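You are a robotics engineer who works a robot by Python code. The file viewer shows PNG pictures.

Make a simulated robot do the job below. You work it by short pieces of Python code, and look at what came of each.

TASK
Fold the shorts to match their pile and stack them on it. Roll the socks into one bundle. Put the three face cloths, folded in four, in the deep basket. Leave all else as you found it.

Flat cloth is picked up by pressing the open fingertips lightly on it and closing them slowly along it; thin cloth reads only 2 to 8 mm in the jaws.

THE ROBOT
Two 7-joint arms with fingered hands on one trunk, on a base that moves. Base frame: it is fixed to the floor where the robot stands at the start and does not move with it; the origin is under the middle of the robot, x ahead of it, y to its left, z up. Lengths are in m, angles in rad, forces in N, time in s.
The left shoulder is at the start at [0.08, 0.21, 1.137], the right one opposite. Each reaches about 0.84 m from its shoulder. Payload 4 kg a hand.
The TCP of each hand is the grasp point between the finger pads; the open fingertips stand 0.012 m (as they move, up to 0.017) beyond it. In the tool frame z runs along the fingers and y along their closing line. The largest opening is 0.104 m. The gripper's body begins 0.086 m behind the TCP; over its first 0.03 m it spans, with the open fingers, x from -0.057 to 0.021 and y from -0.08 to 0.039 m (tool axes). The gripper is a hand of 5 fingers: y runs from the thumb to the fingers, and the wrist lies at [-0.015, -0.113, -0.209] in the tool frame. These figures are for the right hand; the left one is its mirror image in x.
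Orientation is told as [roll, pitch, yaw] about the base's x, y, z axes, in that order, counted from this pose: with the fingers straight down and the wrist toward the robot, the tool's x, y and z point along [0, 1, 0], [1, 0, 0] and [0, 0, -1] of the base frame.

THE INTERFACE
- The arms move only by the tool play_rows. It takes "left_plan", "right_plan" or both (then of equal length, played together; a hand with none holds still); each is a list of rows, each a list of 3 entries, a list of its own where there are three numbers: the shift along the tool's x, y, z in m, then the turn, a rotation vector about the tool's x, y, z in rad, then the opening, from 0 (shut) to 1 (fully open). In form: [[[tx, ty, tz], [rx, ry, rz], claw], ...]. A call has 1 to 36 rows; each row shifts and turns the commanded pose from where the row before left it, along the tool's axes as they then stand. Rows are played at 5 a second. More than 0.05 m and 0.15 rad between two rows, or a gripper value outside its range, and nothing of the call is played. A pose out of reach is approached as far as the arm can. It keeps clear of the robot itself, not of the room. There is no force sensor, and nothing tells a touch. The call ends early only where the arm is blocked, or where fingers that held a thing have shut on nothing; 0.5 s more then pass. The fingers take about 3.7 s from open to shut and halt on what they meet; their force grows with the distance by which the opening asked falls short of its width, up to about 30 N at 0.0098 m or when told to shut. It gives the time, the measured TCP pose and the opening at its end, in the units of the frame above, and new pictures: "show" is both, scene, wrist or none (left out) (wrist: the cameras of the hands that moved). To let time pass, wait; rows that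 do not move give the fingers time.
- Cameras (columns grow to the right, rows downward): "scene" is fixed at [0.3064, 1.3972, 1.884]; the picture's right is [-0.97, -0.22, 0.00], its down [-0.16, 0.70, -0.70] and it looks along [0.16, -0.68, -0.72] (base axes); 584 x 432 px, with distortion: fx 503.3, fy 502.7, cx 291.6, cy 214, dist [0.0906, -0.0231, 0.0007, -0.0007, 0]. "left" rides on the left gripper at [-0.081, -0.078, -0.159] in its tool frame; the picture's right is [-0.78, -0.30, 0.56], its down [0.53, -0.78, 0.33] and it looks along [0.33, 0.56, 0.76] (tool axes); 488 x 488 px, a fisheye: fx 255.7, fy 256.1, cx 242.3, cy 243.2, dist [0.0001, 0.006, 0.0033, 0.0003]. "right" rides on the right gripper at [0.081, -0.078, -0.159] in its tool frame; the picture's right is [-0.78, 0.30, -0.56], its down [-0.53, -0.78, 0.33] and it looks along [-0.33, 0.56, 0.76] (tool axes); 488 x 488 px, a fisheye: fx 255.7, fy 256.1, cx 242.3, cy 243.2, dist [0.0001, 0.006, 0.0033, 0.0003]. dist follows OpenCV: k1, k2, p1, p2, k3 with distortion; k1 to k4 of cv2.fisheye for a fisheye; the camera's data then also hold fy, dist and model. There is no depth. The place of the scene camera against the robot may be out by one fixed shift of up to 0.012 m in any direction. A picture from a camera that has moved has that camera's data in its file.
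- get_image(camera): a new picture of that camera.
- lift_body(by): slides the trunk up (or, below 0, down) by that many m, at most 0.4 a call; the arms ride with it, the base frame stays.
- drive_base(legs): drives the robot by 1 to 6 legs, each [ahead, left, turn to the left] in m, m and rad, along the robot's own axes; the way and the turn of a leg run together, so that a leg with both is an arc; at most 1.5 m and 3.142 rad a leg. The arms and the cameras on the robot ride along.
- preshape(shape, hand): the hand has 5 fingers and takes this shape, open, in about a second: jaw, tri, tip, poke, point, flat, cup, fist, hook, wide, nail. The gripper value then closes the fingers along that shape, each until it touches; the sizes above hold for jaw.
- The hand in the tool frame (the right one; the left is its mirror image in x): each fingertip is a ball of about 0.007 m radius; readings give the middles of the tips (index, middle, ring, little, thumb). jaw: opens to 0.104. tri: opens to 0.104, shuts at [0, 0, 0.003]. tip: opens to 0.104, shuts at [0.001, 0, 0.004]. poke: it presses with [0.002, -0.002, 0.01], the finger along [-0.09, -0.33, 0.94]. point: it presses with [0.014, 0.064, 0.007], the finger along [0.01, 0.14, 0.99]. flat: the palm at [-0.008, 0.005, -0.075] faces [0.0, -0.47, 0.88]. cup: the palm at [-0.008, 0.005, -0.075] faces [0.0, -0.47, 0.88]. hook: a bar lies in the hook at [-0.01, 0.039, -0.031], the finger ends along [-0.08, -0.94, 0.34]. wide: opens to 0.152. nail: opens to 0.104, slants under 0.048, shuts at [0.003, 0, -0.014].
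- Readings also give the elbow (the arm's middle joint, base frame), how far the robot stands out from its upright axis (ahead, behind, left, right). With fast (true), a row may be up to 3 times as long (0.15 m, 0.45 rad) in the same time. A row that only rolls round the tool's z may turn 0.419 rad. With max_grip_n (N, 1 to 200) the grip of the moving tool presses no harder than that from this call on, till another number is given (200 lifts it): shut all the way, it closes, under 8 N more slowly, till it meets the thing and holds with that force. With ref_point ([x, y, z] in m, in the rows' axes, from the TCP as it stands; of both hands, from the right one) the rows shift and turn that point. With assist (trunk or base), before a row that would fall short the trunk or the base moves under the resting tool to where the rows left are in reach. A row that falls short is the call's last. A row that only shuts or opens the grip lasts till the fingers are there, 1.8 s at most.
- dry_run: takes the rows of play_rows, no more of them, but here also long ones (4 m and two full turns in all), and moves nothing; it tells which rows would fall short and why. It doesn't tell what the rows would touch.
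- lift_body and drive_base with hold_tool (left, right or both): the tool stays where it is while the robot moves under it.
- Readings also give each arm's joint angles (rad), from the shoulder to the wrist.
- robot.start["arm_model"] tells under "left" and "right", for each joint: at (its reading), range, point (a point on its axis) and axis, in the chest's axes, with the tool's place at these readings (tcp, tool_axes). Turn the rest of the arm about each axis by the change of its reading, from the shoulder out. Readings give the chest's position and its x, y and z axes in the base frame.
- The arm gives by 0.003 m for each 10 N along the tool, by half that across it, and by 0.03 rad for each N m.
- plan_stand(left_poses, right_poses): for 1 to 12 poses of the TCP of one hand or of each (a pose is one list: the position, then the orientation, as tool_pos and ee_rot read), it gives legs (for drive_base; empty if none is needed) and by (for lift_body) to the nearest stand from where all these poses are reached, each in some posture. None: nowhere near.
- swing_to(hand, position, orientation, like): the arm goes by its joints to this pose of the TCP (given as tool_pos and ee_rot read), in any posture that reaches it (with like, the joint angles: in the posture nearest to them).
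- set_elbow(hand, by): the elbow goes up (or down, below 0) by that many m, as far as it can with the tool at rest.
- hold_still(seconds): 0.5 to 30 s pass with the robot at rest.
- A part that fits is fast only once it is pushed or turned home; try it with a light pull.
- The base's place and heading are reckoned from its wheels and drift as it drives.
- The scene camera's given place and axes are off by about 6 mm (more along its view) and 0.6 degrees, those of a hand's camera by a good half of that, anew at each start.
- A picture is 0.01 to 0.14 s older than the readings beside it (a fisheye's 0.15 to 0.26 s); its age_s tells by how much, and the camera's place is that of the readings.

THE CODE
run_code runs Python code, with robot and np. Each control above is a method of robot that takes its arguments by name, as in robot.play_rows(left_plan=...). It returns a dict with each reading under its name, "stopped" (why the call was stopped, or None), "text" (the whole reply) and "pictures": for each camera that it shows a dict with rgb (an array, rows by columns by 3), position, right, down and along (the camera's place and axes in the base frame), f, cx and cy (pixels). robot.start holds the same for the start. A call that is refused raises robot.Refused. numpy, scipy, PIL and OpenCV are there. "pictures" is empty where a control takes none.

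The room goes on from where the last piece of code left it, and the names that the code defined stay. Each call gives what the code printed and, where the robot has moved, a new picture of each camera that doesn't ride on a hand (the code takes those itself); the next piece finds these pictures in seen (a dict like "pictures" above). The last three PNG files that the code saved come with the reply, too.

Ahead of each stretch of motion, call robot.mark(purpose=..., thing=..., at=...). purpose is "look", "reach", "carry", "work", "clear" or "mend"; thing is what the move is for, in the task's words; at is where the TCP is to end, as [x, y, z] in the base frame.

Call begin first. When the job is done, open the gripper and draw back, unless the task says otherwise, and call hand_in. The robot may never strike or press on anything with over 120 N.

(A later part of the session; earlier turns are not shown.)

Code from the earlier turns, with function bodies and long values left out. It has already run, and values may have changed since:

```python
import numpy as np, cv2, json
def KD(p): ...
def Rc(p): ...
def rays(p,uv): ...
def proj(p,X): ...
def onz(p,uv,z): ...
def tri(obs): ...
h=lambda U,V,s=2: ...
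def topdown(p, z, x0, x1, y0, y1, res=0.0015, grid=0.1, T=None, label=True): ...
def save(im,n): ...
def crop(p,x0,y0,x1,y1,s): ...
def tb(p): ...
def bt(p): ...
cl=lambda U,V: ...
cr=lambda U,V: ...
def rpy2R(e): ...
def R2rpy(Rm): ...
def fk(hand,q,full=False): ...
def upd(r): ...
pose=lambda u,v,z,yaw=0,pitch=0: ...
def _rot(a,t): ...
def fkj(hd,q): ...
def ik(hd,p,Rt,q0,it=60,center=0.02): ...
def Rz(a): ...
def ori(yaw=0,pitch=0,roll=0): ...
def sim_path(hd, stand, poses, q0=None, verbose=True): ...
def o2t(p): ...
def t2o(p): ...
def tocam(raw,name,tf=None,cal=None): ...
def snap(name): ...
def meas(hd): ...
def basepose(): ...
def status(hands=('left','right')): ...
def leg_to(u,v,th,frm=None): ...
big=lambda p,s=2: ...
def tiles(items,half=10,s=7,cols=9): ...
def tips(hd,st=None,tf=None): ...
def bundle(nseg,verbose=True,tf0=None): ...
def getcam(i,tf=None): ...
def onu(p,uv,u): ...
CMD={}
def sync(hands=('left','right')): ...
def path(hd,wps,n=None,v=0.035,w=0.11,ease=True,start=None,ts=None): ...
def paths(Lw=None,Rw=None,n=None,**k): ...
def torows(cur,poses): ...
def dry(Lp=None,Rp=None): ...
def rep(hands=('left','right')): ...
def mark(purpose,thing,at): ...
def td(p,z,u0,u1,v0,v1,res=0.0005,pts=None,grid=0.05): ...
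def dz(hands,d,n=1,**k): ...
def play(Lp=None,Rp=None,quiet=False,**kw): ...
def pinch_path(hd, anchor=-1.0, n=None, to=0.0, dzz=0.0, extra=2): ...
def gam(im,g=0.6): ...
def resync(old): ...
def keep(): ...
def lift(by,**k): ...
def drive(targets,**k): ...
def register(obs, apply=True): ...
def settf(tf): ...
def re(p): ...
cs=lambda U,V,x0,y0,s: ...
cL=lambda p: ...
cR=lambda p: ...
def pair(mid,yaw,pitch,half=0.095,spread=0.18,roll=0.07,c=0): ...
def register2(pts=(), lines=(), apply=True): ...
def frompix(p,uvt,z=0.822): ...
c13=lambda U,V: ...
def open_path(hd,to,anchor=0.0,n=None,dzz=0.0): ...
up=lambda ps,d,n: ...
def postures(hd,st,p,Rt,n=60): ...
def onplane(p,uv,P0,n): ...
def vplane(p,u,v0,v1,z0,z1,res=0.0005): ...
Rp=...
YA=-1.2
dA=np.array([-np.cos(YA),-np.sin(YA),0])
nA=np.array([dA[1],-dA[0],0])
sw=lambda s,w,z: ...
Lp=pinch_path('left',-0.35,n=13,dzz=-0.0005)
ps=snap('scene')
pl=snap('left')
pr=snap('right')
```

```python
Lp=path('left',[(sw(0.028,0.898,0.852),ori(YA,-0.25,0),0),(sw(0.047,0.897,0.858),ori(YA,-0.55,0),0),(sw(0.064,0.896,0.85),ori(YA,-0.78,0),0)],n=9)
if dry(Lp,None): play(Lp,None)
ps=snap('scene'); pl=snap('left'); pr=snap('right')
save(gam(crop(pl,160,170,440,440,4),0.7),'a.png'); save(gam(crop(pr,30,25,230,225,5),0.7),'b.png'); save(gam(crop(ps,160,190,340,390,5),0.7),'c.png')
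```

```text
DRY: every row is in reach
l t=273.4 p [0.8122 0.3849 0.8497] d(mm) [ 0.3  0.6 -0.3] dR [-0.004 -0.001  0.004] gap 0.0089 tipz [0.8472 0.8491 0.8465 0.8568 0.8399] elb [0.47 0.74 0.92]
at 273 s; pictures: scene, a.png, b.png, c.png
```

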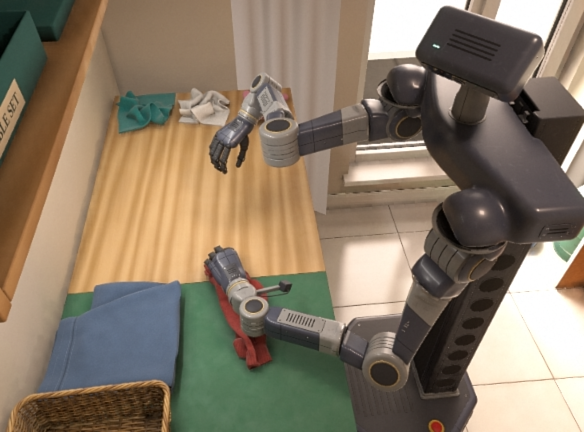

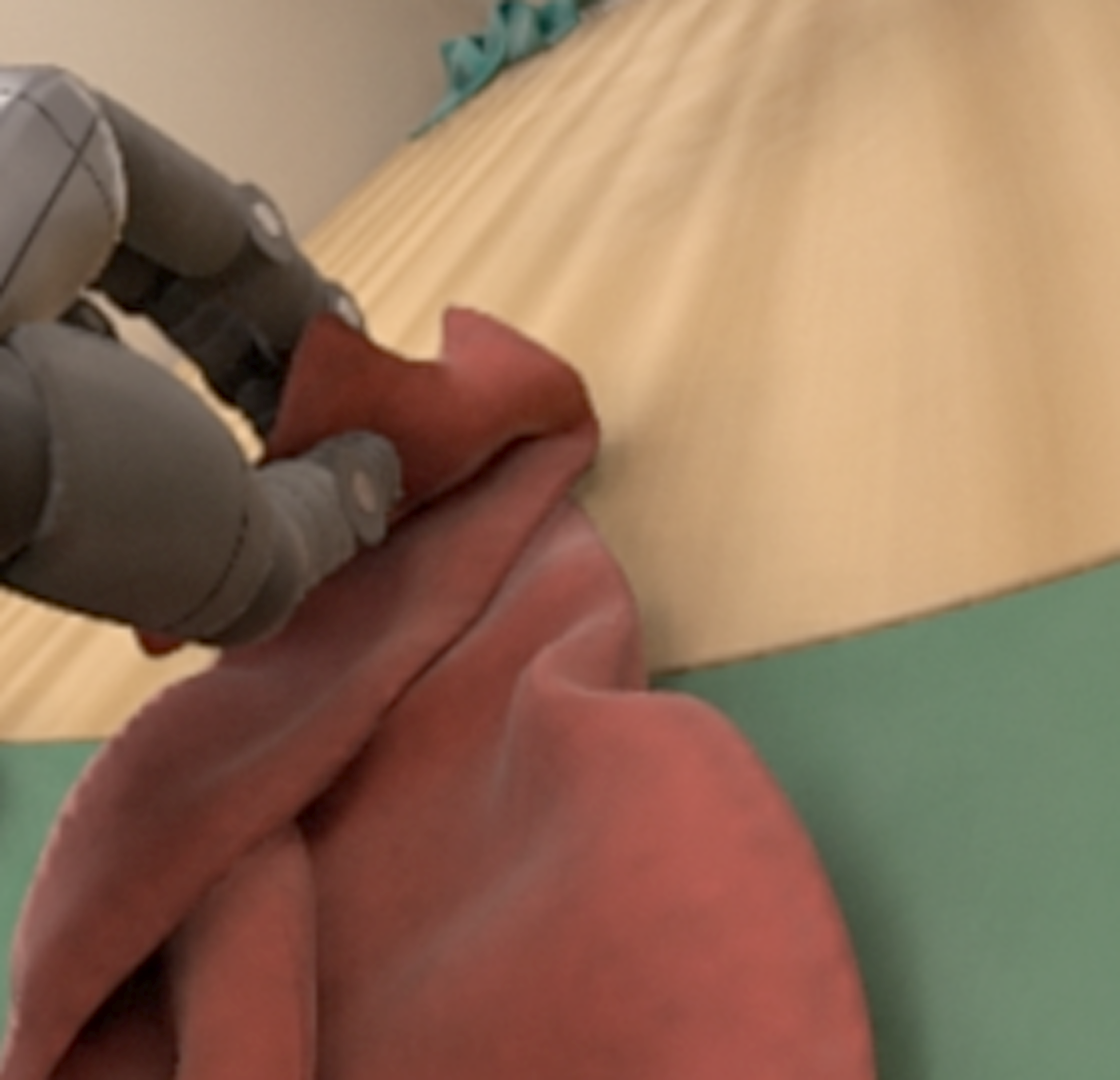

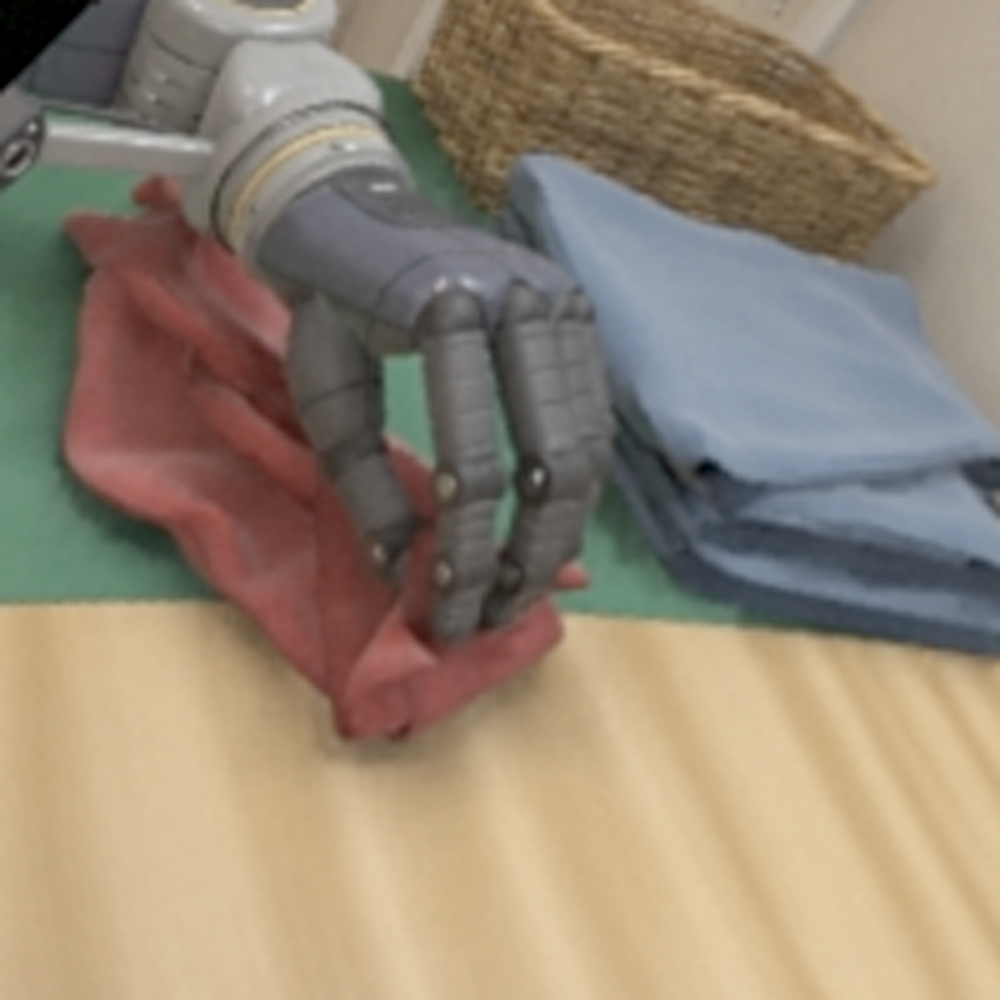

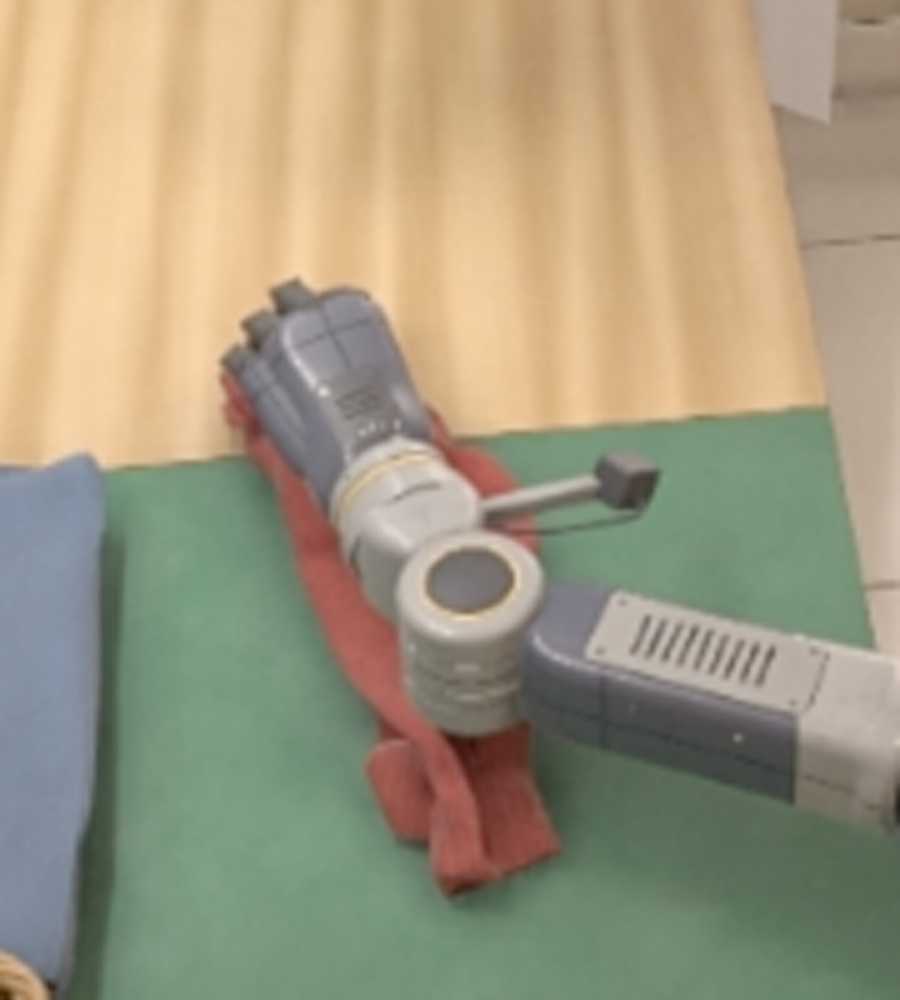

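```python
def byf(s,w,z,pitch,c,yaw=None,roll=0):   # pose from the fingertip centre (s,z); w is the TCP's lateral place
    Rm=ori(YA if yaw is None else yaw,pitch,roll); return (sw(s,w,z)-Rm@np.array([0,0.007+0.052*max(c,0.06),0.004]),Rm,c)
def byt(s,w,z,pitch,c,yaw=None,roll=0):   # pose from the thumb tip centre
    Rm=ori(YA if yaw is None else yaw,pitch,roll); return (sw(s,w,z)-Rm@np.array([0,-0.008-0.052*max(c,0.06),0.003]),Rm,c)
swz=lambda X: np.round(np.array(X)@np.c_[dA,nA,[0,0,1]],3)
print(swz(tips('left')))
Lp=path('left',[byf(0.057,0.896,0.851,-0.45,0.22),byf(0.064,0.896,0.842,-0.05,0.42),byf(0.072,0.896,0.840,0.1,0.45),byf(0.062,0.896,0.872,0.15,0.5),byf(0.035,0.896,0.875,0.15,0.52)],n=17,ts=[0.25,0.5,0.65,0.83,1],ease=False)
if dry(Lp,None): play(Lp,None)
ps=snap('scene'); pl=snap('left'); pr=snap('right')
save(gam(crop(pl,160,170,440,440,4),0.7),'a.png'); save(gam(crop(pr,30,25,230,225,5),0.7),'b.png'); save(gam(crop(ps,160,190,340,390,5),0.7),'c.png')
```

```text
[[0.053 0.891 0.854]
 [0.055 0.908 0.856]
 [0.058 0.924 0.854]
 [0.067 0.938 0.864]
 [0.067 0.895 0.847]]
DRY: every row is in reach
l t=277.1 p [0.8101 0.3879 0.8838] d(mm) [-0.4 -0.2 -0.2] dR [ 0.003 -0.001  0.001] gap 0.0528 tipz [0.8679 0.8679 0.8711 0.8832 0.8792] elb [0.63 0.72 1.07]
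at 277 s; pictures: scene, a.png, b.png, c.png
```

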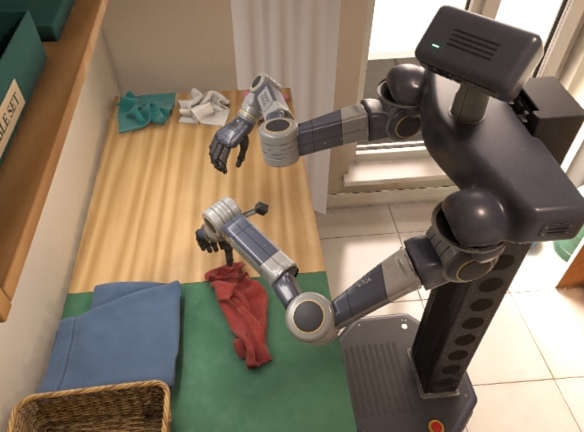

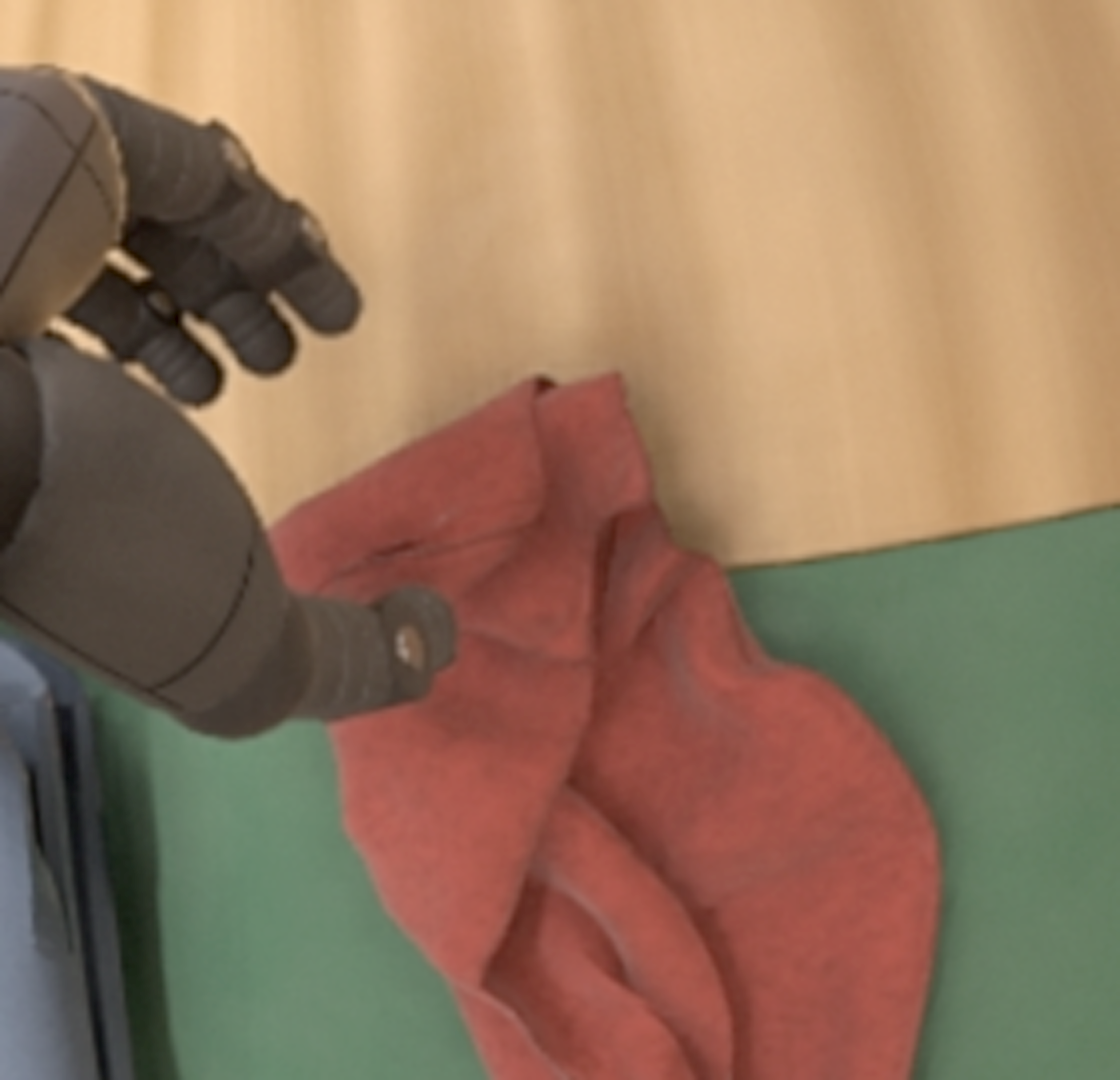

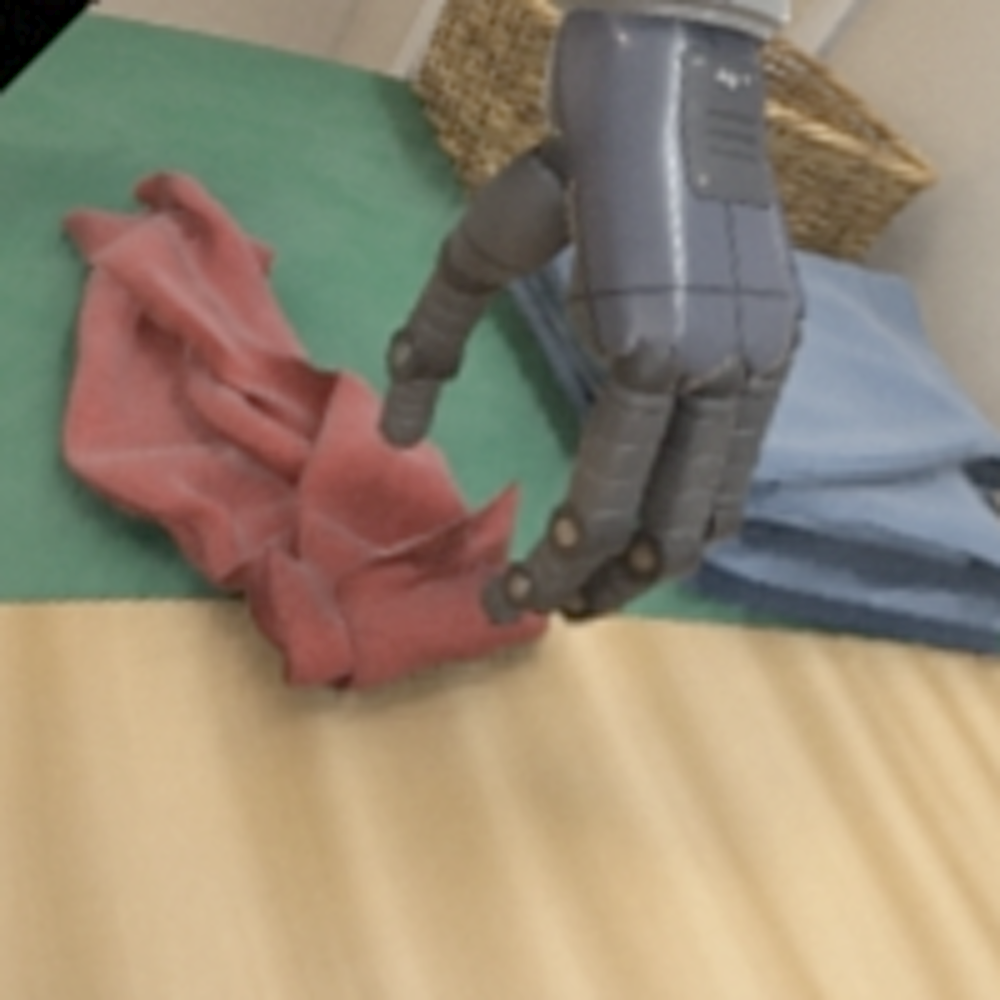

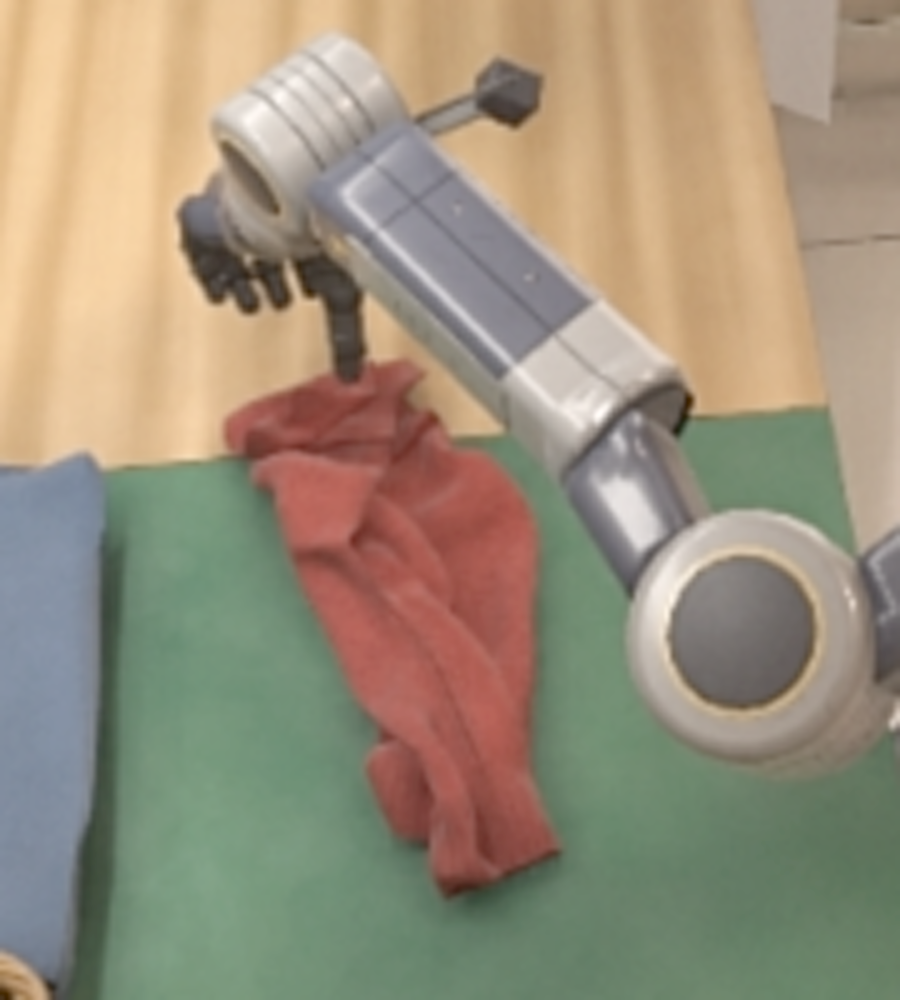

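```python
def tds(p,z,s0=0.0,s1=0.40,w0=0.82,w1=0.99,res=0.0004,pts=None):
    ss,ww=np.meshgrid(np.arange(s1,s0,-res),np.arange(w1,w0,-res)); X=ss[...,None]*dA+ww[...,None]*nA+np.array([0,0,z])
    uv=np.array(proj(p,X.reshape(-1,3))).reshape(ss.shape+(2,)).astype(np.float32); im=cv2.remap(np.ascontiguousarray(p['rgb']),uv[...,0],uv[...,1],cv2.INTER_CUBIC).copy()
    for v in np.arange(np.ceil(s0/0.025)*0.025,s1,0.025): x=int((s1-v)/res); cv2.line(im,(x,0),(x,12),(255,255,255),1); cv2.putText(im,'%.3f'%v,(x+2,24),0,0.4,(255,255,0),1)
    for v in np.arange(np.ceil(s0/0.05)*0.05,s1,0.05): x=int((s1-v)/res); cv2.line(im,(x,0),(x,im.shape[0]),(190,190,190),1)
    for v in np.arange(np.ceil(w0/0.05)*0.05,w1,0.05): y=int((w1-v)/res); cv2.line(im,(0,y),(im.shape[1],y),(190,190,190),1); cv2.putText(im,'%.2f'%v,(2,y-2),0,0.4,(255,255,0),1)
    if pts is not None:
        for q in swz(pts): cv2.circle(im,(int((s1-q[0])/res),int((w1-q[1])/res)),int(0.007/res),(255,255,0),1)
    return im
save(gam(np.vstack([tds(pl,0.832,pts=tips('left')),tds(ps,0.832)]),0.7),'a.png')
```

```text
at 277 s; pictures: a.png
```

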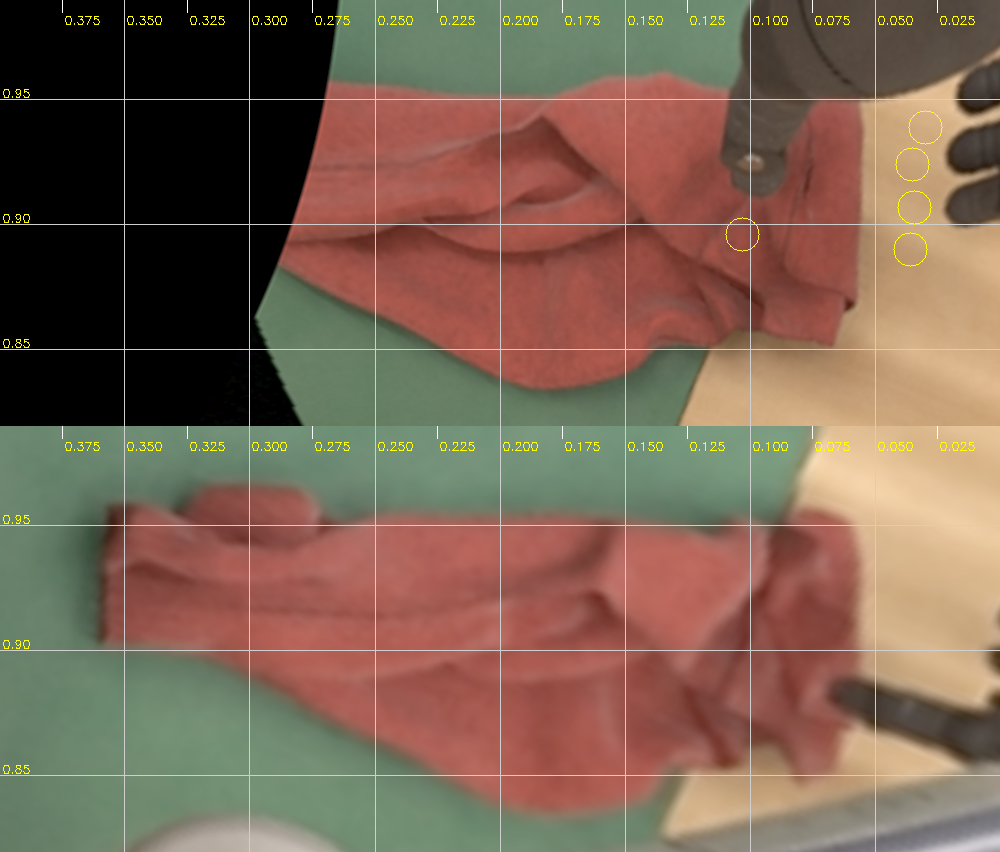

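```python
W=0.897
Lp=path('left',[byf(0.037,W,0.85,0.13,0.52),byf(0.038,W,0.8255,0.12,0.52)],n=5)
play(Lp,None); print(swz(tips('left')))
Lp=pinch_path('left',-0.8,n=12,dzz=-0.002); play(Lp,None,max_grip_n=12); print(swz(tips('left')))
ps=snap('scene'); pl=snap('left'); pr=snap('right')
save(gam(crop(pl,160,170,440,440,4),0.7),'a.png'); save(gam(crop(pr,30,25,230,225,5),0.7),'b.png')
```

```text
l t=278.5 p [0.8105 0.3912 0.8355] d(mm) [ 0.3 -0.3  2. ] dR [-0.003 -0.006  0.002] gap 0.0528 tipz [0.8208 0.8209 0.8241 0.8364 0.8296] elb [0.61 0.72 1.04]
[[0.038 0.892 0.828]
 [0.037 0.909 0.828]
 [0.037 0.925 0.831]
 [0.034 0.94  0.843]
 [0.106 0.897 0.837]]
l t=281.5 p [0.8034 0.4097 0.8331] d(mm) [0.3 0.1 1.6] dR [ 0.001 -0.005  0.001] gap 0.0165 tipz [0.8214 0.8211 0.824  0.8373 0.8267] elb [0.6  0.74 1.03]
[[0.078 0.891 0.828]
 [0.077 0.909 0.828]
 [0.081 0.924 0.831]
 [0.078 0.94  0.844]
 [0.098 0.896 0.834]]
at 282 s; pictures: scene, a.png, b.png
```

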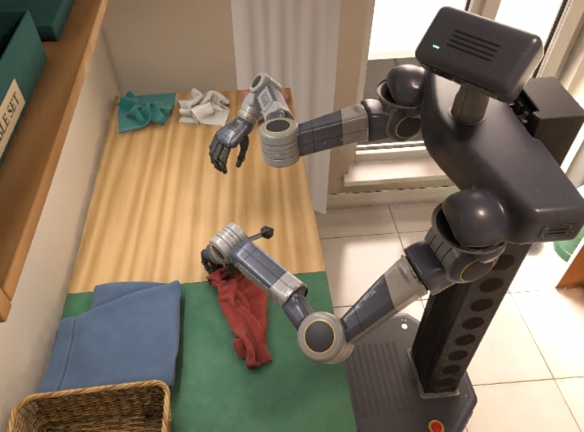

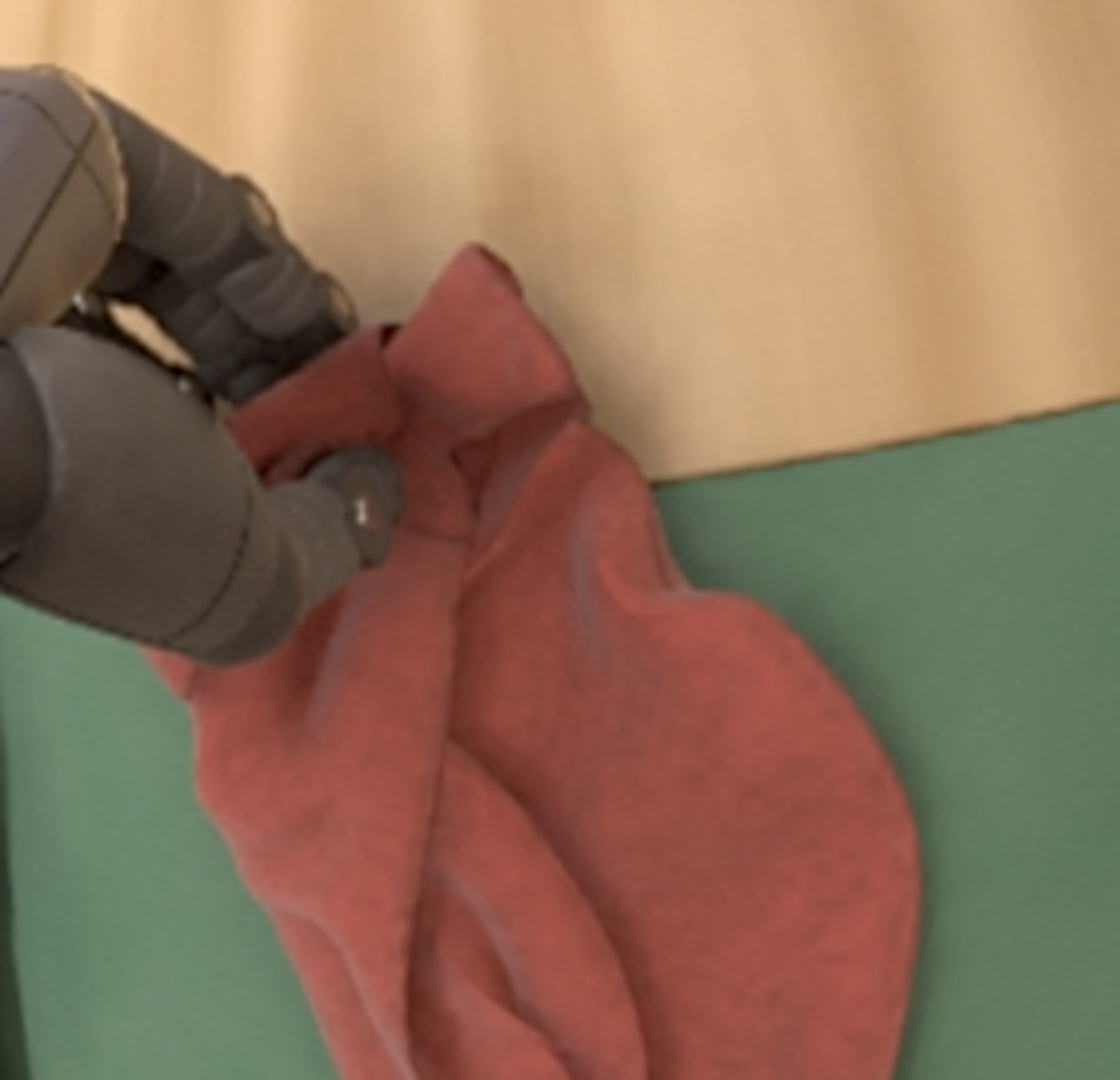

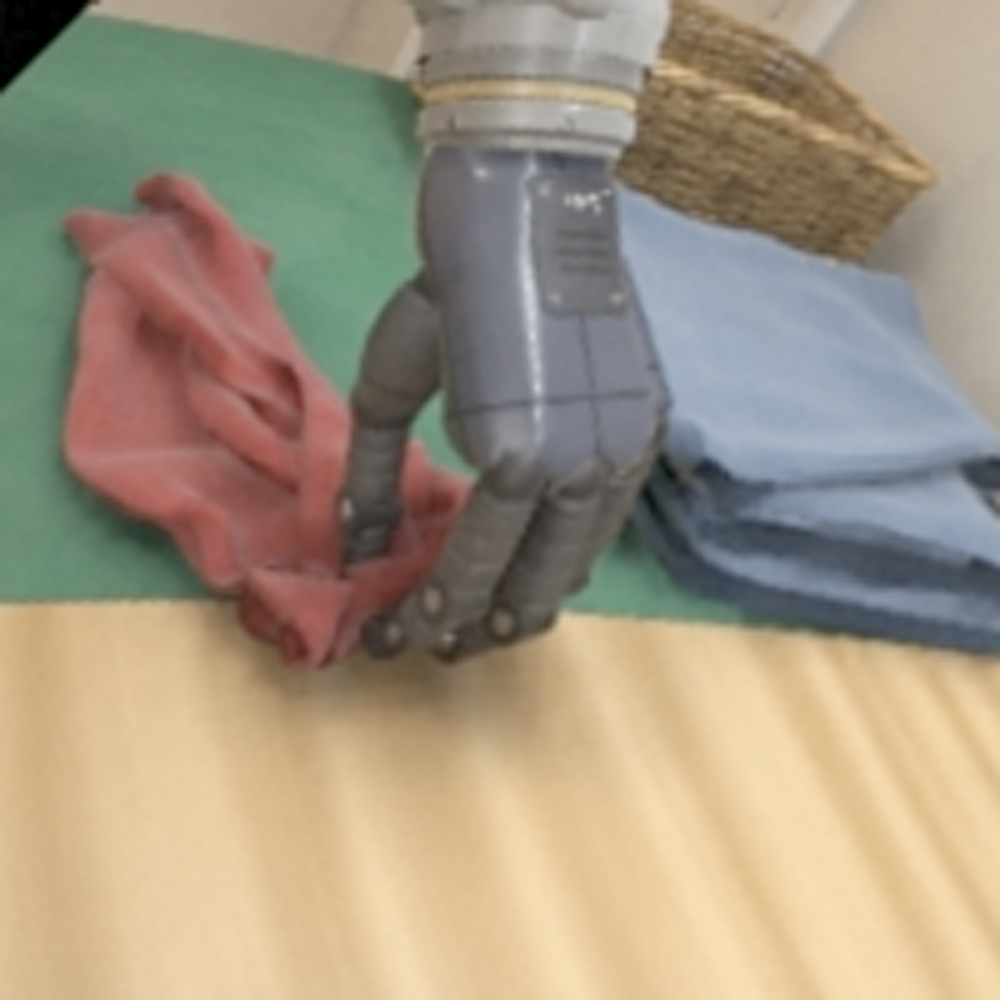

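```python
Lp=path('left',[(sw(0.099,W,0.853),ori(YA,-0.2,0),0),(sw(0.118,W,0.862),ori(YA,-0.52,0),0),(sw(0.138,W,0.856),ori(YA,-0.8,0),0)],n=9)
if dry(Lp,None): play(Lp,None)
print(swz(tips('left')))
pl1=snap('left'); pr1=snap('right')
save(gam(np.hstack([crop(pl1,160,170,440,440,3),crop(pr1,30,25,192,187,5)]),0.7),'a.png')
```

```text
DRY: every row is in reach
l t=283.9 p [0.7862 0.4546 0.8561] d(mm) [0.2 1.  0.1] dR [-0.002  0.002  0.004] gap 0.0149 tipz [0.8564 0.8573 0.8557 0.8648 0.8437] elb [0.43 0.76 0.91]
[[0.127 0.891 0.863]
 [0.127 0.907 0.864]
 [0.131 0.925 0.863]
 [0.14  0.94  0.872]
 [0.144 0.896 0.851]]
at 284 s; pictures: scene, a.png
```

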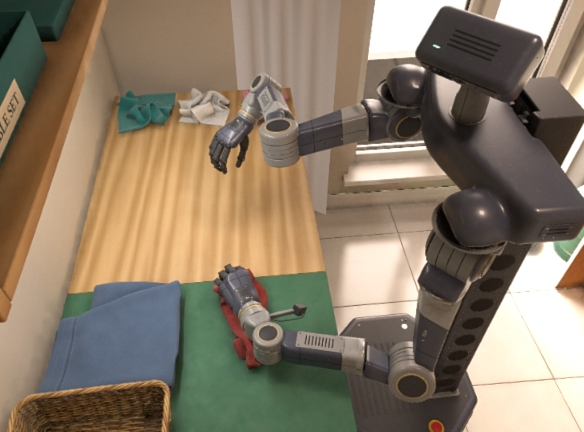

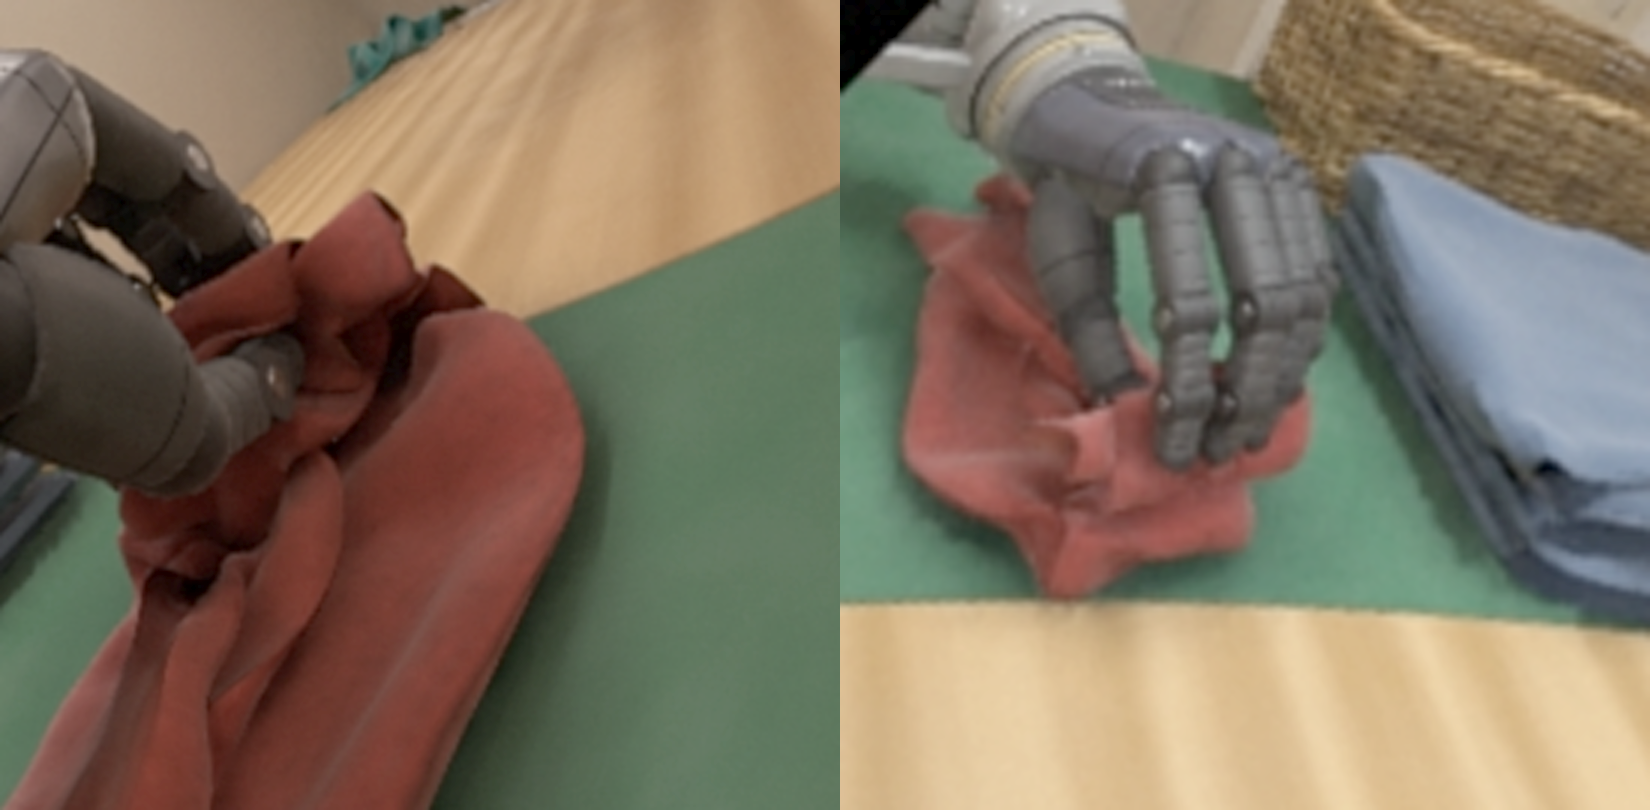

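```python
Lp=path('left',[byf(0.129,W,0.866,-0.62,0.22),byf(0.132,W,0.863,-0.25,0.28),byf(0.139,W,0.852,0.12,0.4),byf(0.152,W,0.847,0.25,0.45),byf(0.142,W,0.885,0.25,0.55),byf(0.105,W,0.888,0.25,0.62)],n=20,ts=[0.13,0.32,0.52,0.66,0.83,1],ease=False)
if dry(Lp,None): play(Lp,None)
ps=snap('scene'); pl=snap('left'); pr=snap('right')
def rollview(z=0.835,s0=0.04,s1=0.42):
    save(gam(np.vstack([tds(pl,z,s0,s1,pts=tips('left')),tds(ps,z,s0,s1)]),0.7),'a.png')
    save(gam(np.hstack([crop(pl,190,190,430,430,3),crop(pr,30,25,174,169,5)]),0.7),'b.png')
rollview()
```

```text
DRY: every row is in reach
l t=288.8 p [0.7844 0.458  0.9015] d(mm) [-0.2  0.6 -0.1] dR [0.002 0.003 0.003] gap 0.0634 tipz [0.881  0.8814 0.8854 0.8952 0.9013] elb [0.61 0.76 1.07]
at 289 s; pictures: scene, a.png, b.png
```

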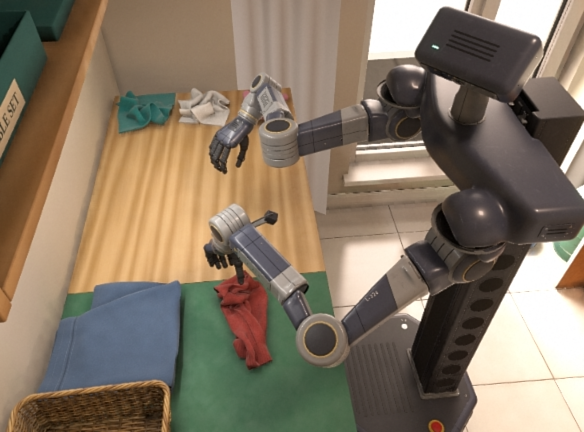

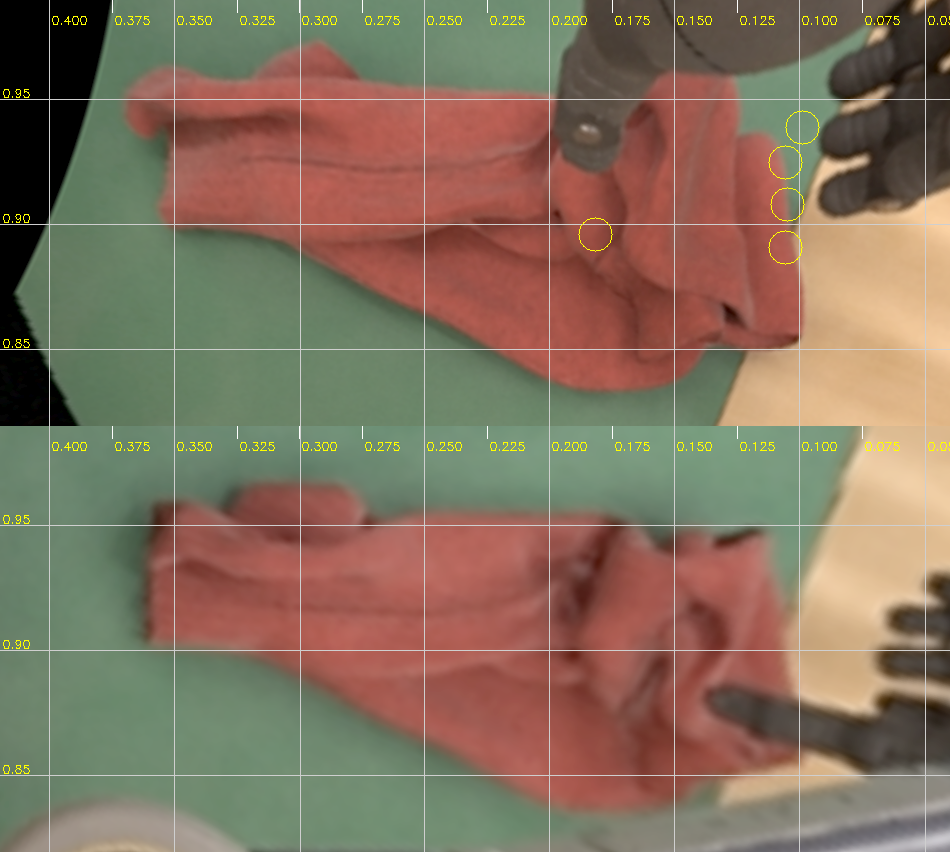

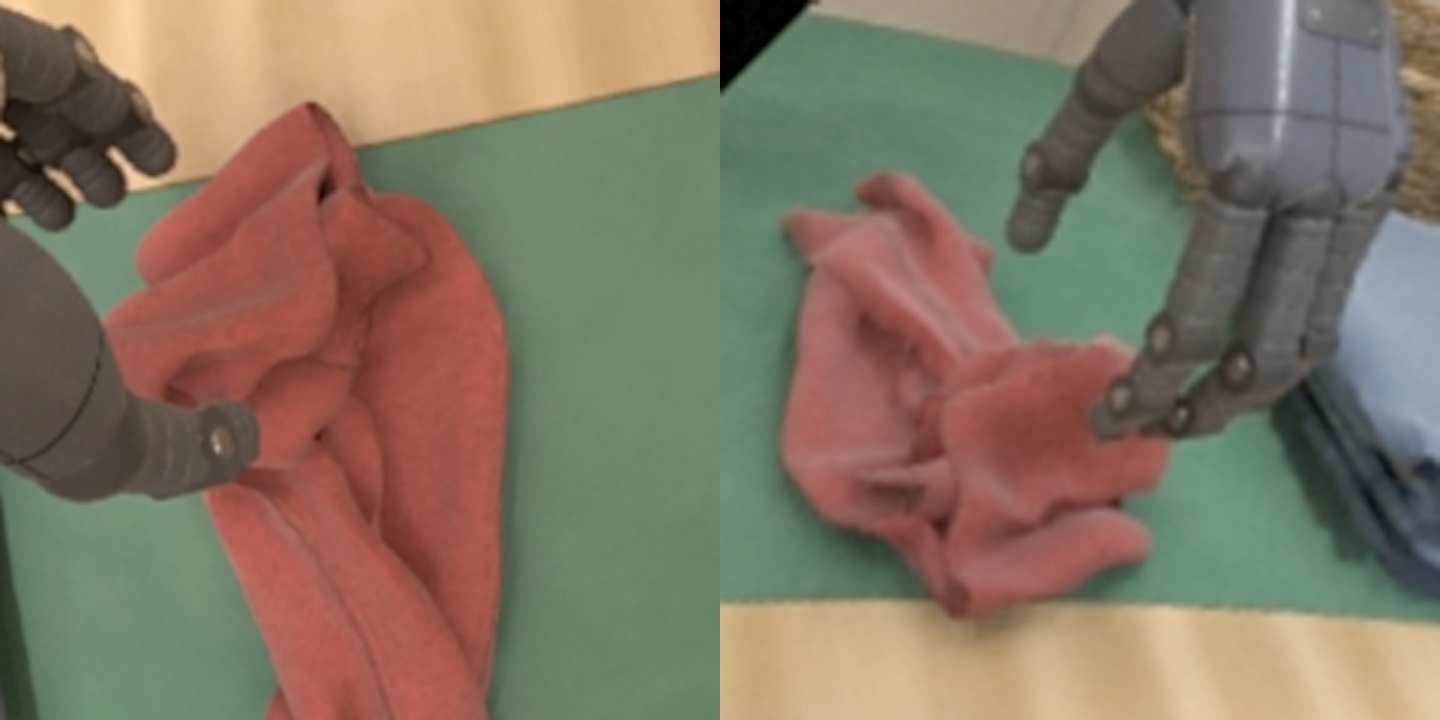

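```python
pl=snap('left'); ps=snap('scene'); pr=snap('right')
def sharp(im,a=1.0,s=6):
    f=im.astype(np.float32); return np.clip(f+a*(f-cv2.GaussianBlur(f,(0,0),s)),0,255).astype(np.uint8)
save(sharp(gam(crop(pl,215,210,365,370,7),0.6),1.0,10),'a.png'); save(sharp(gam(crop(pr,35,50,135,155,10),0.6),1.0,12),'b.png'); save(sharp(gam(crop(ps,205,260,285,375,9),0.6),1.0,10),'c.png')
```

```text
at 289 s; pictures: a.png, b.png, c.png
```

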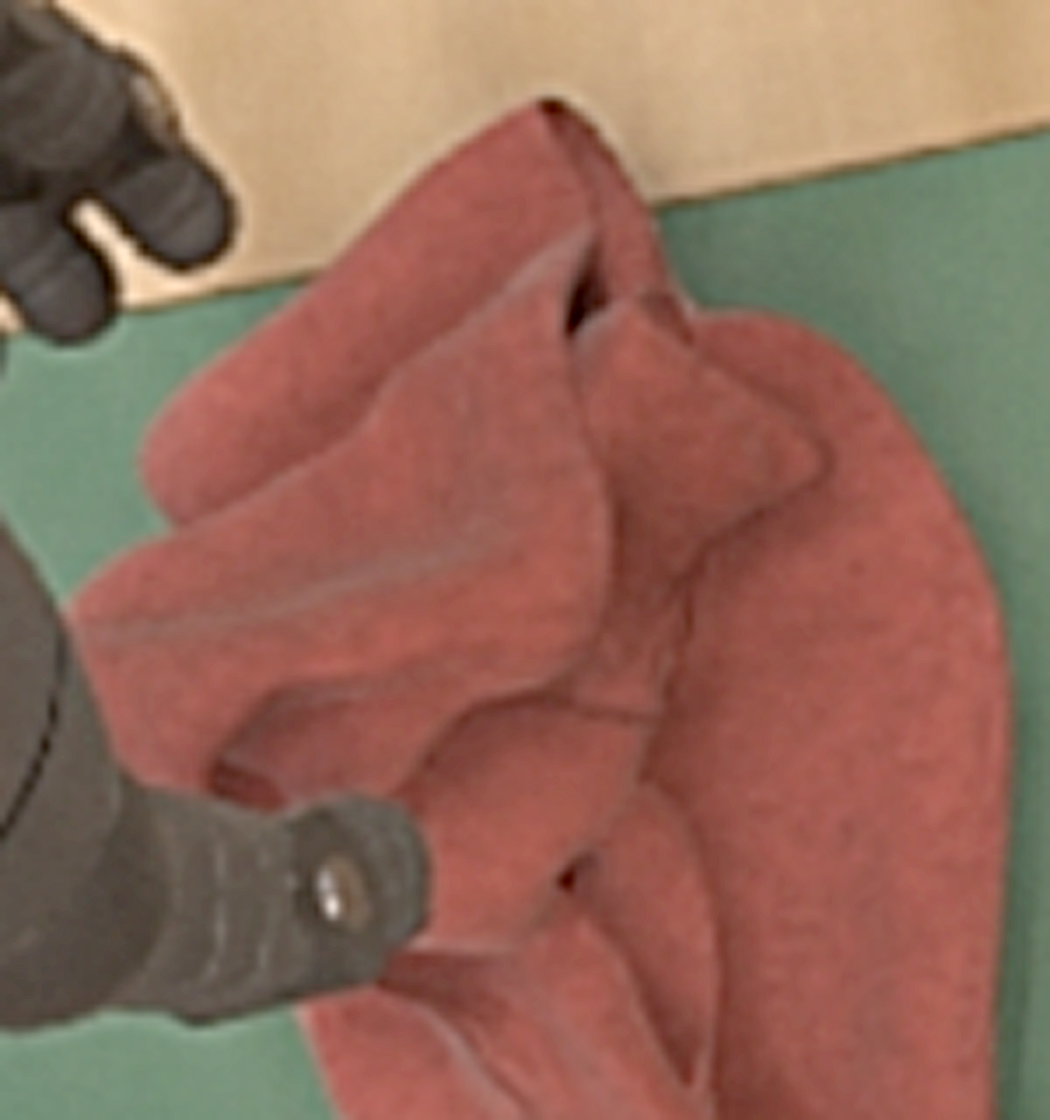

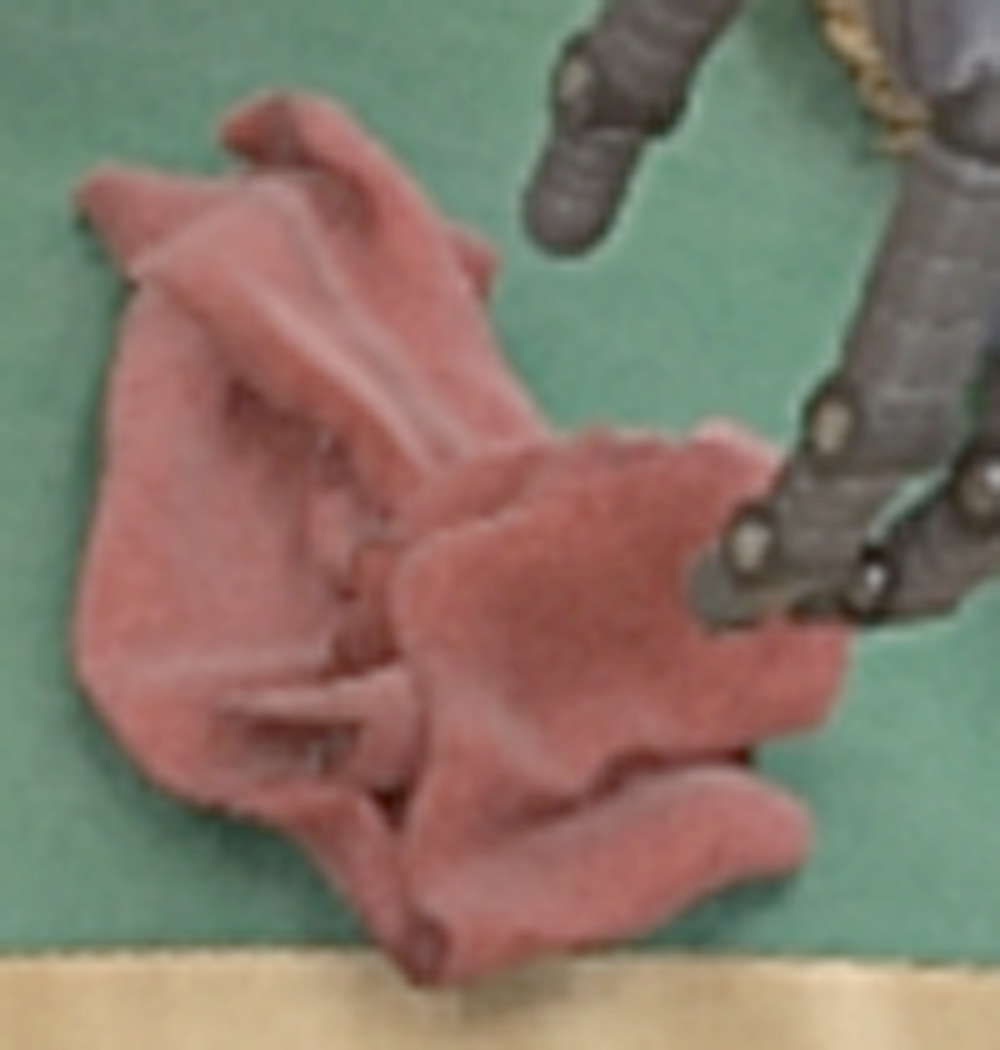

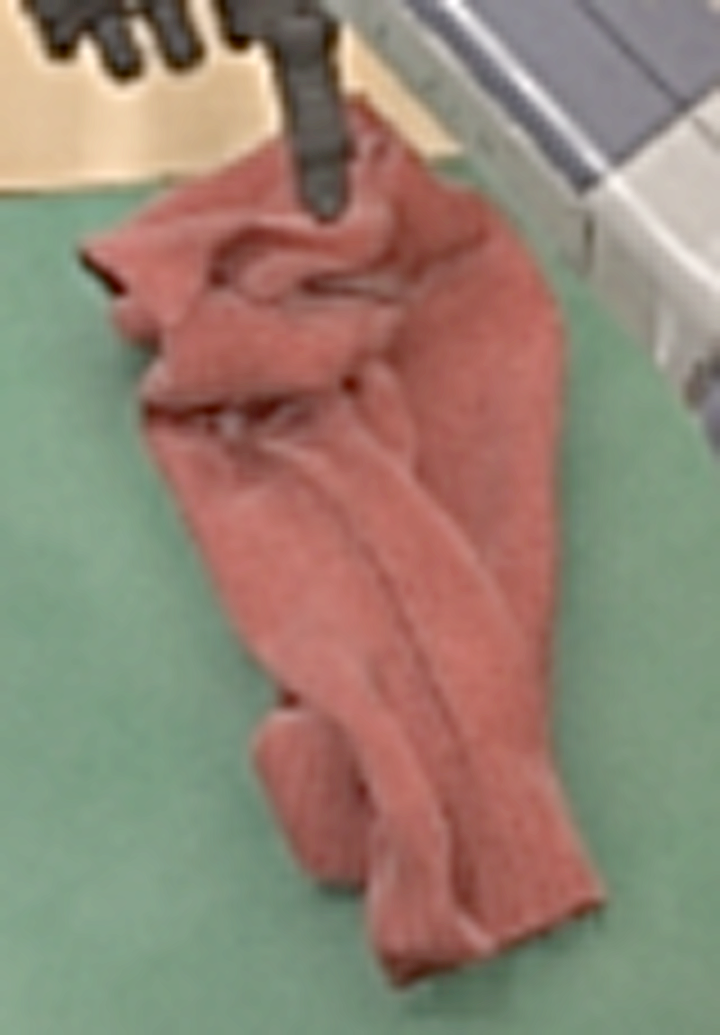

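```python
W=0.902
mark('mend','socks',sw(0.07,W,0.85))
Lp=path('left',[byf(0.112,W,0.862,0.1,0.55),byf(0.114,W,0.837,0.03,0.55)],n=6)
play(Lp,None); print(swz(tips('left')))
Lp=pinch_path('left',0.0,n=12); play(Lp,None,max_grip_n=12); print(swz(tips('left')))
Lp=path('left',[(sw(0.138,W,0.868),ori(YA,0.0,0),0),(sw(0.105,W,0.876),ori(YA,-0.05,0),0)],n=6); play(Lp,None)
ps=snap('scene'); pl=snap('left'); pr=snap('right')
save(sharp(gam(crop(pl,190,190,400,420,5),0.6),0.8,8),'a.png'); save(sharp(gam(crop(pr,30,35,170,175,7),0.6),0.8,10),'b.png'); save(sharp(gam(crop(ps,190,240,290,380,7),0.6),0.8,10),'c.png')
```

```text
l t=290.5 p [0.7858 0.4669 0.8423] d(mm) [-0.7  0.7  0.2] dR [ 0.006 -0.001  0.002] gap 0.0574 tipz [0.8295 0.8302 0.8349 0.8466 0.8331] elb [0.56 0.79 1.01]
[[0.115 0.895 0.837]
 [0.115 0.913 0.837]
 [0.113 0.93  0.842]
 [0.113 0.944 0.854]
 [0.187 0.901 0.84 ]]
l t=294.7 p [0.7859 0.4668 0.8421] d(mm) [-0.6  0.7  0. ] dR [ 0.005 -0.     0.002] gap 0.0112 tipz [0.831  0.8322 0.8344 0.8464 0.8338] elb [0.56 0.79 1.01]
[[0.139 0.896 0.838]
 [0.138 0.913 0.839]
 [0.142 0.928 0.841]
 [0.141 0.945 0.853]
 [0.158 0.9   0.841]]
l t=296.4 p [0.802  0.4252 0.8763] d(mm) [-0.6  0.5  0.3] dR [0.003 0.001 0.002] gap 0.0083 tipz [0.8661 0.8656 0.8686 0.8818 0.8668] elb [0.58 0.78 1.02]
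at 297 s; pictures: scene, a.png, b.png, c.png
```

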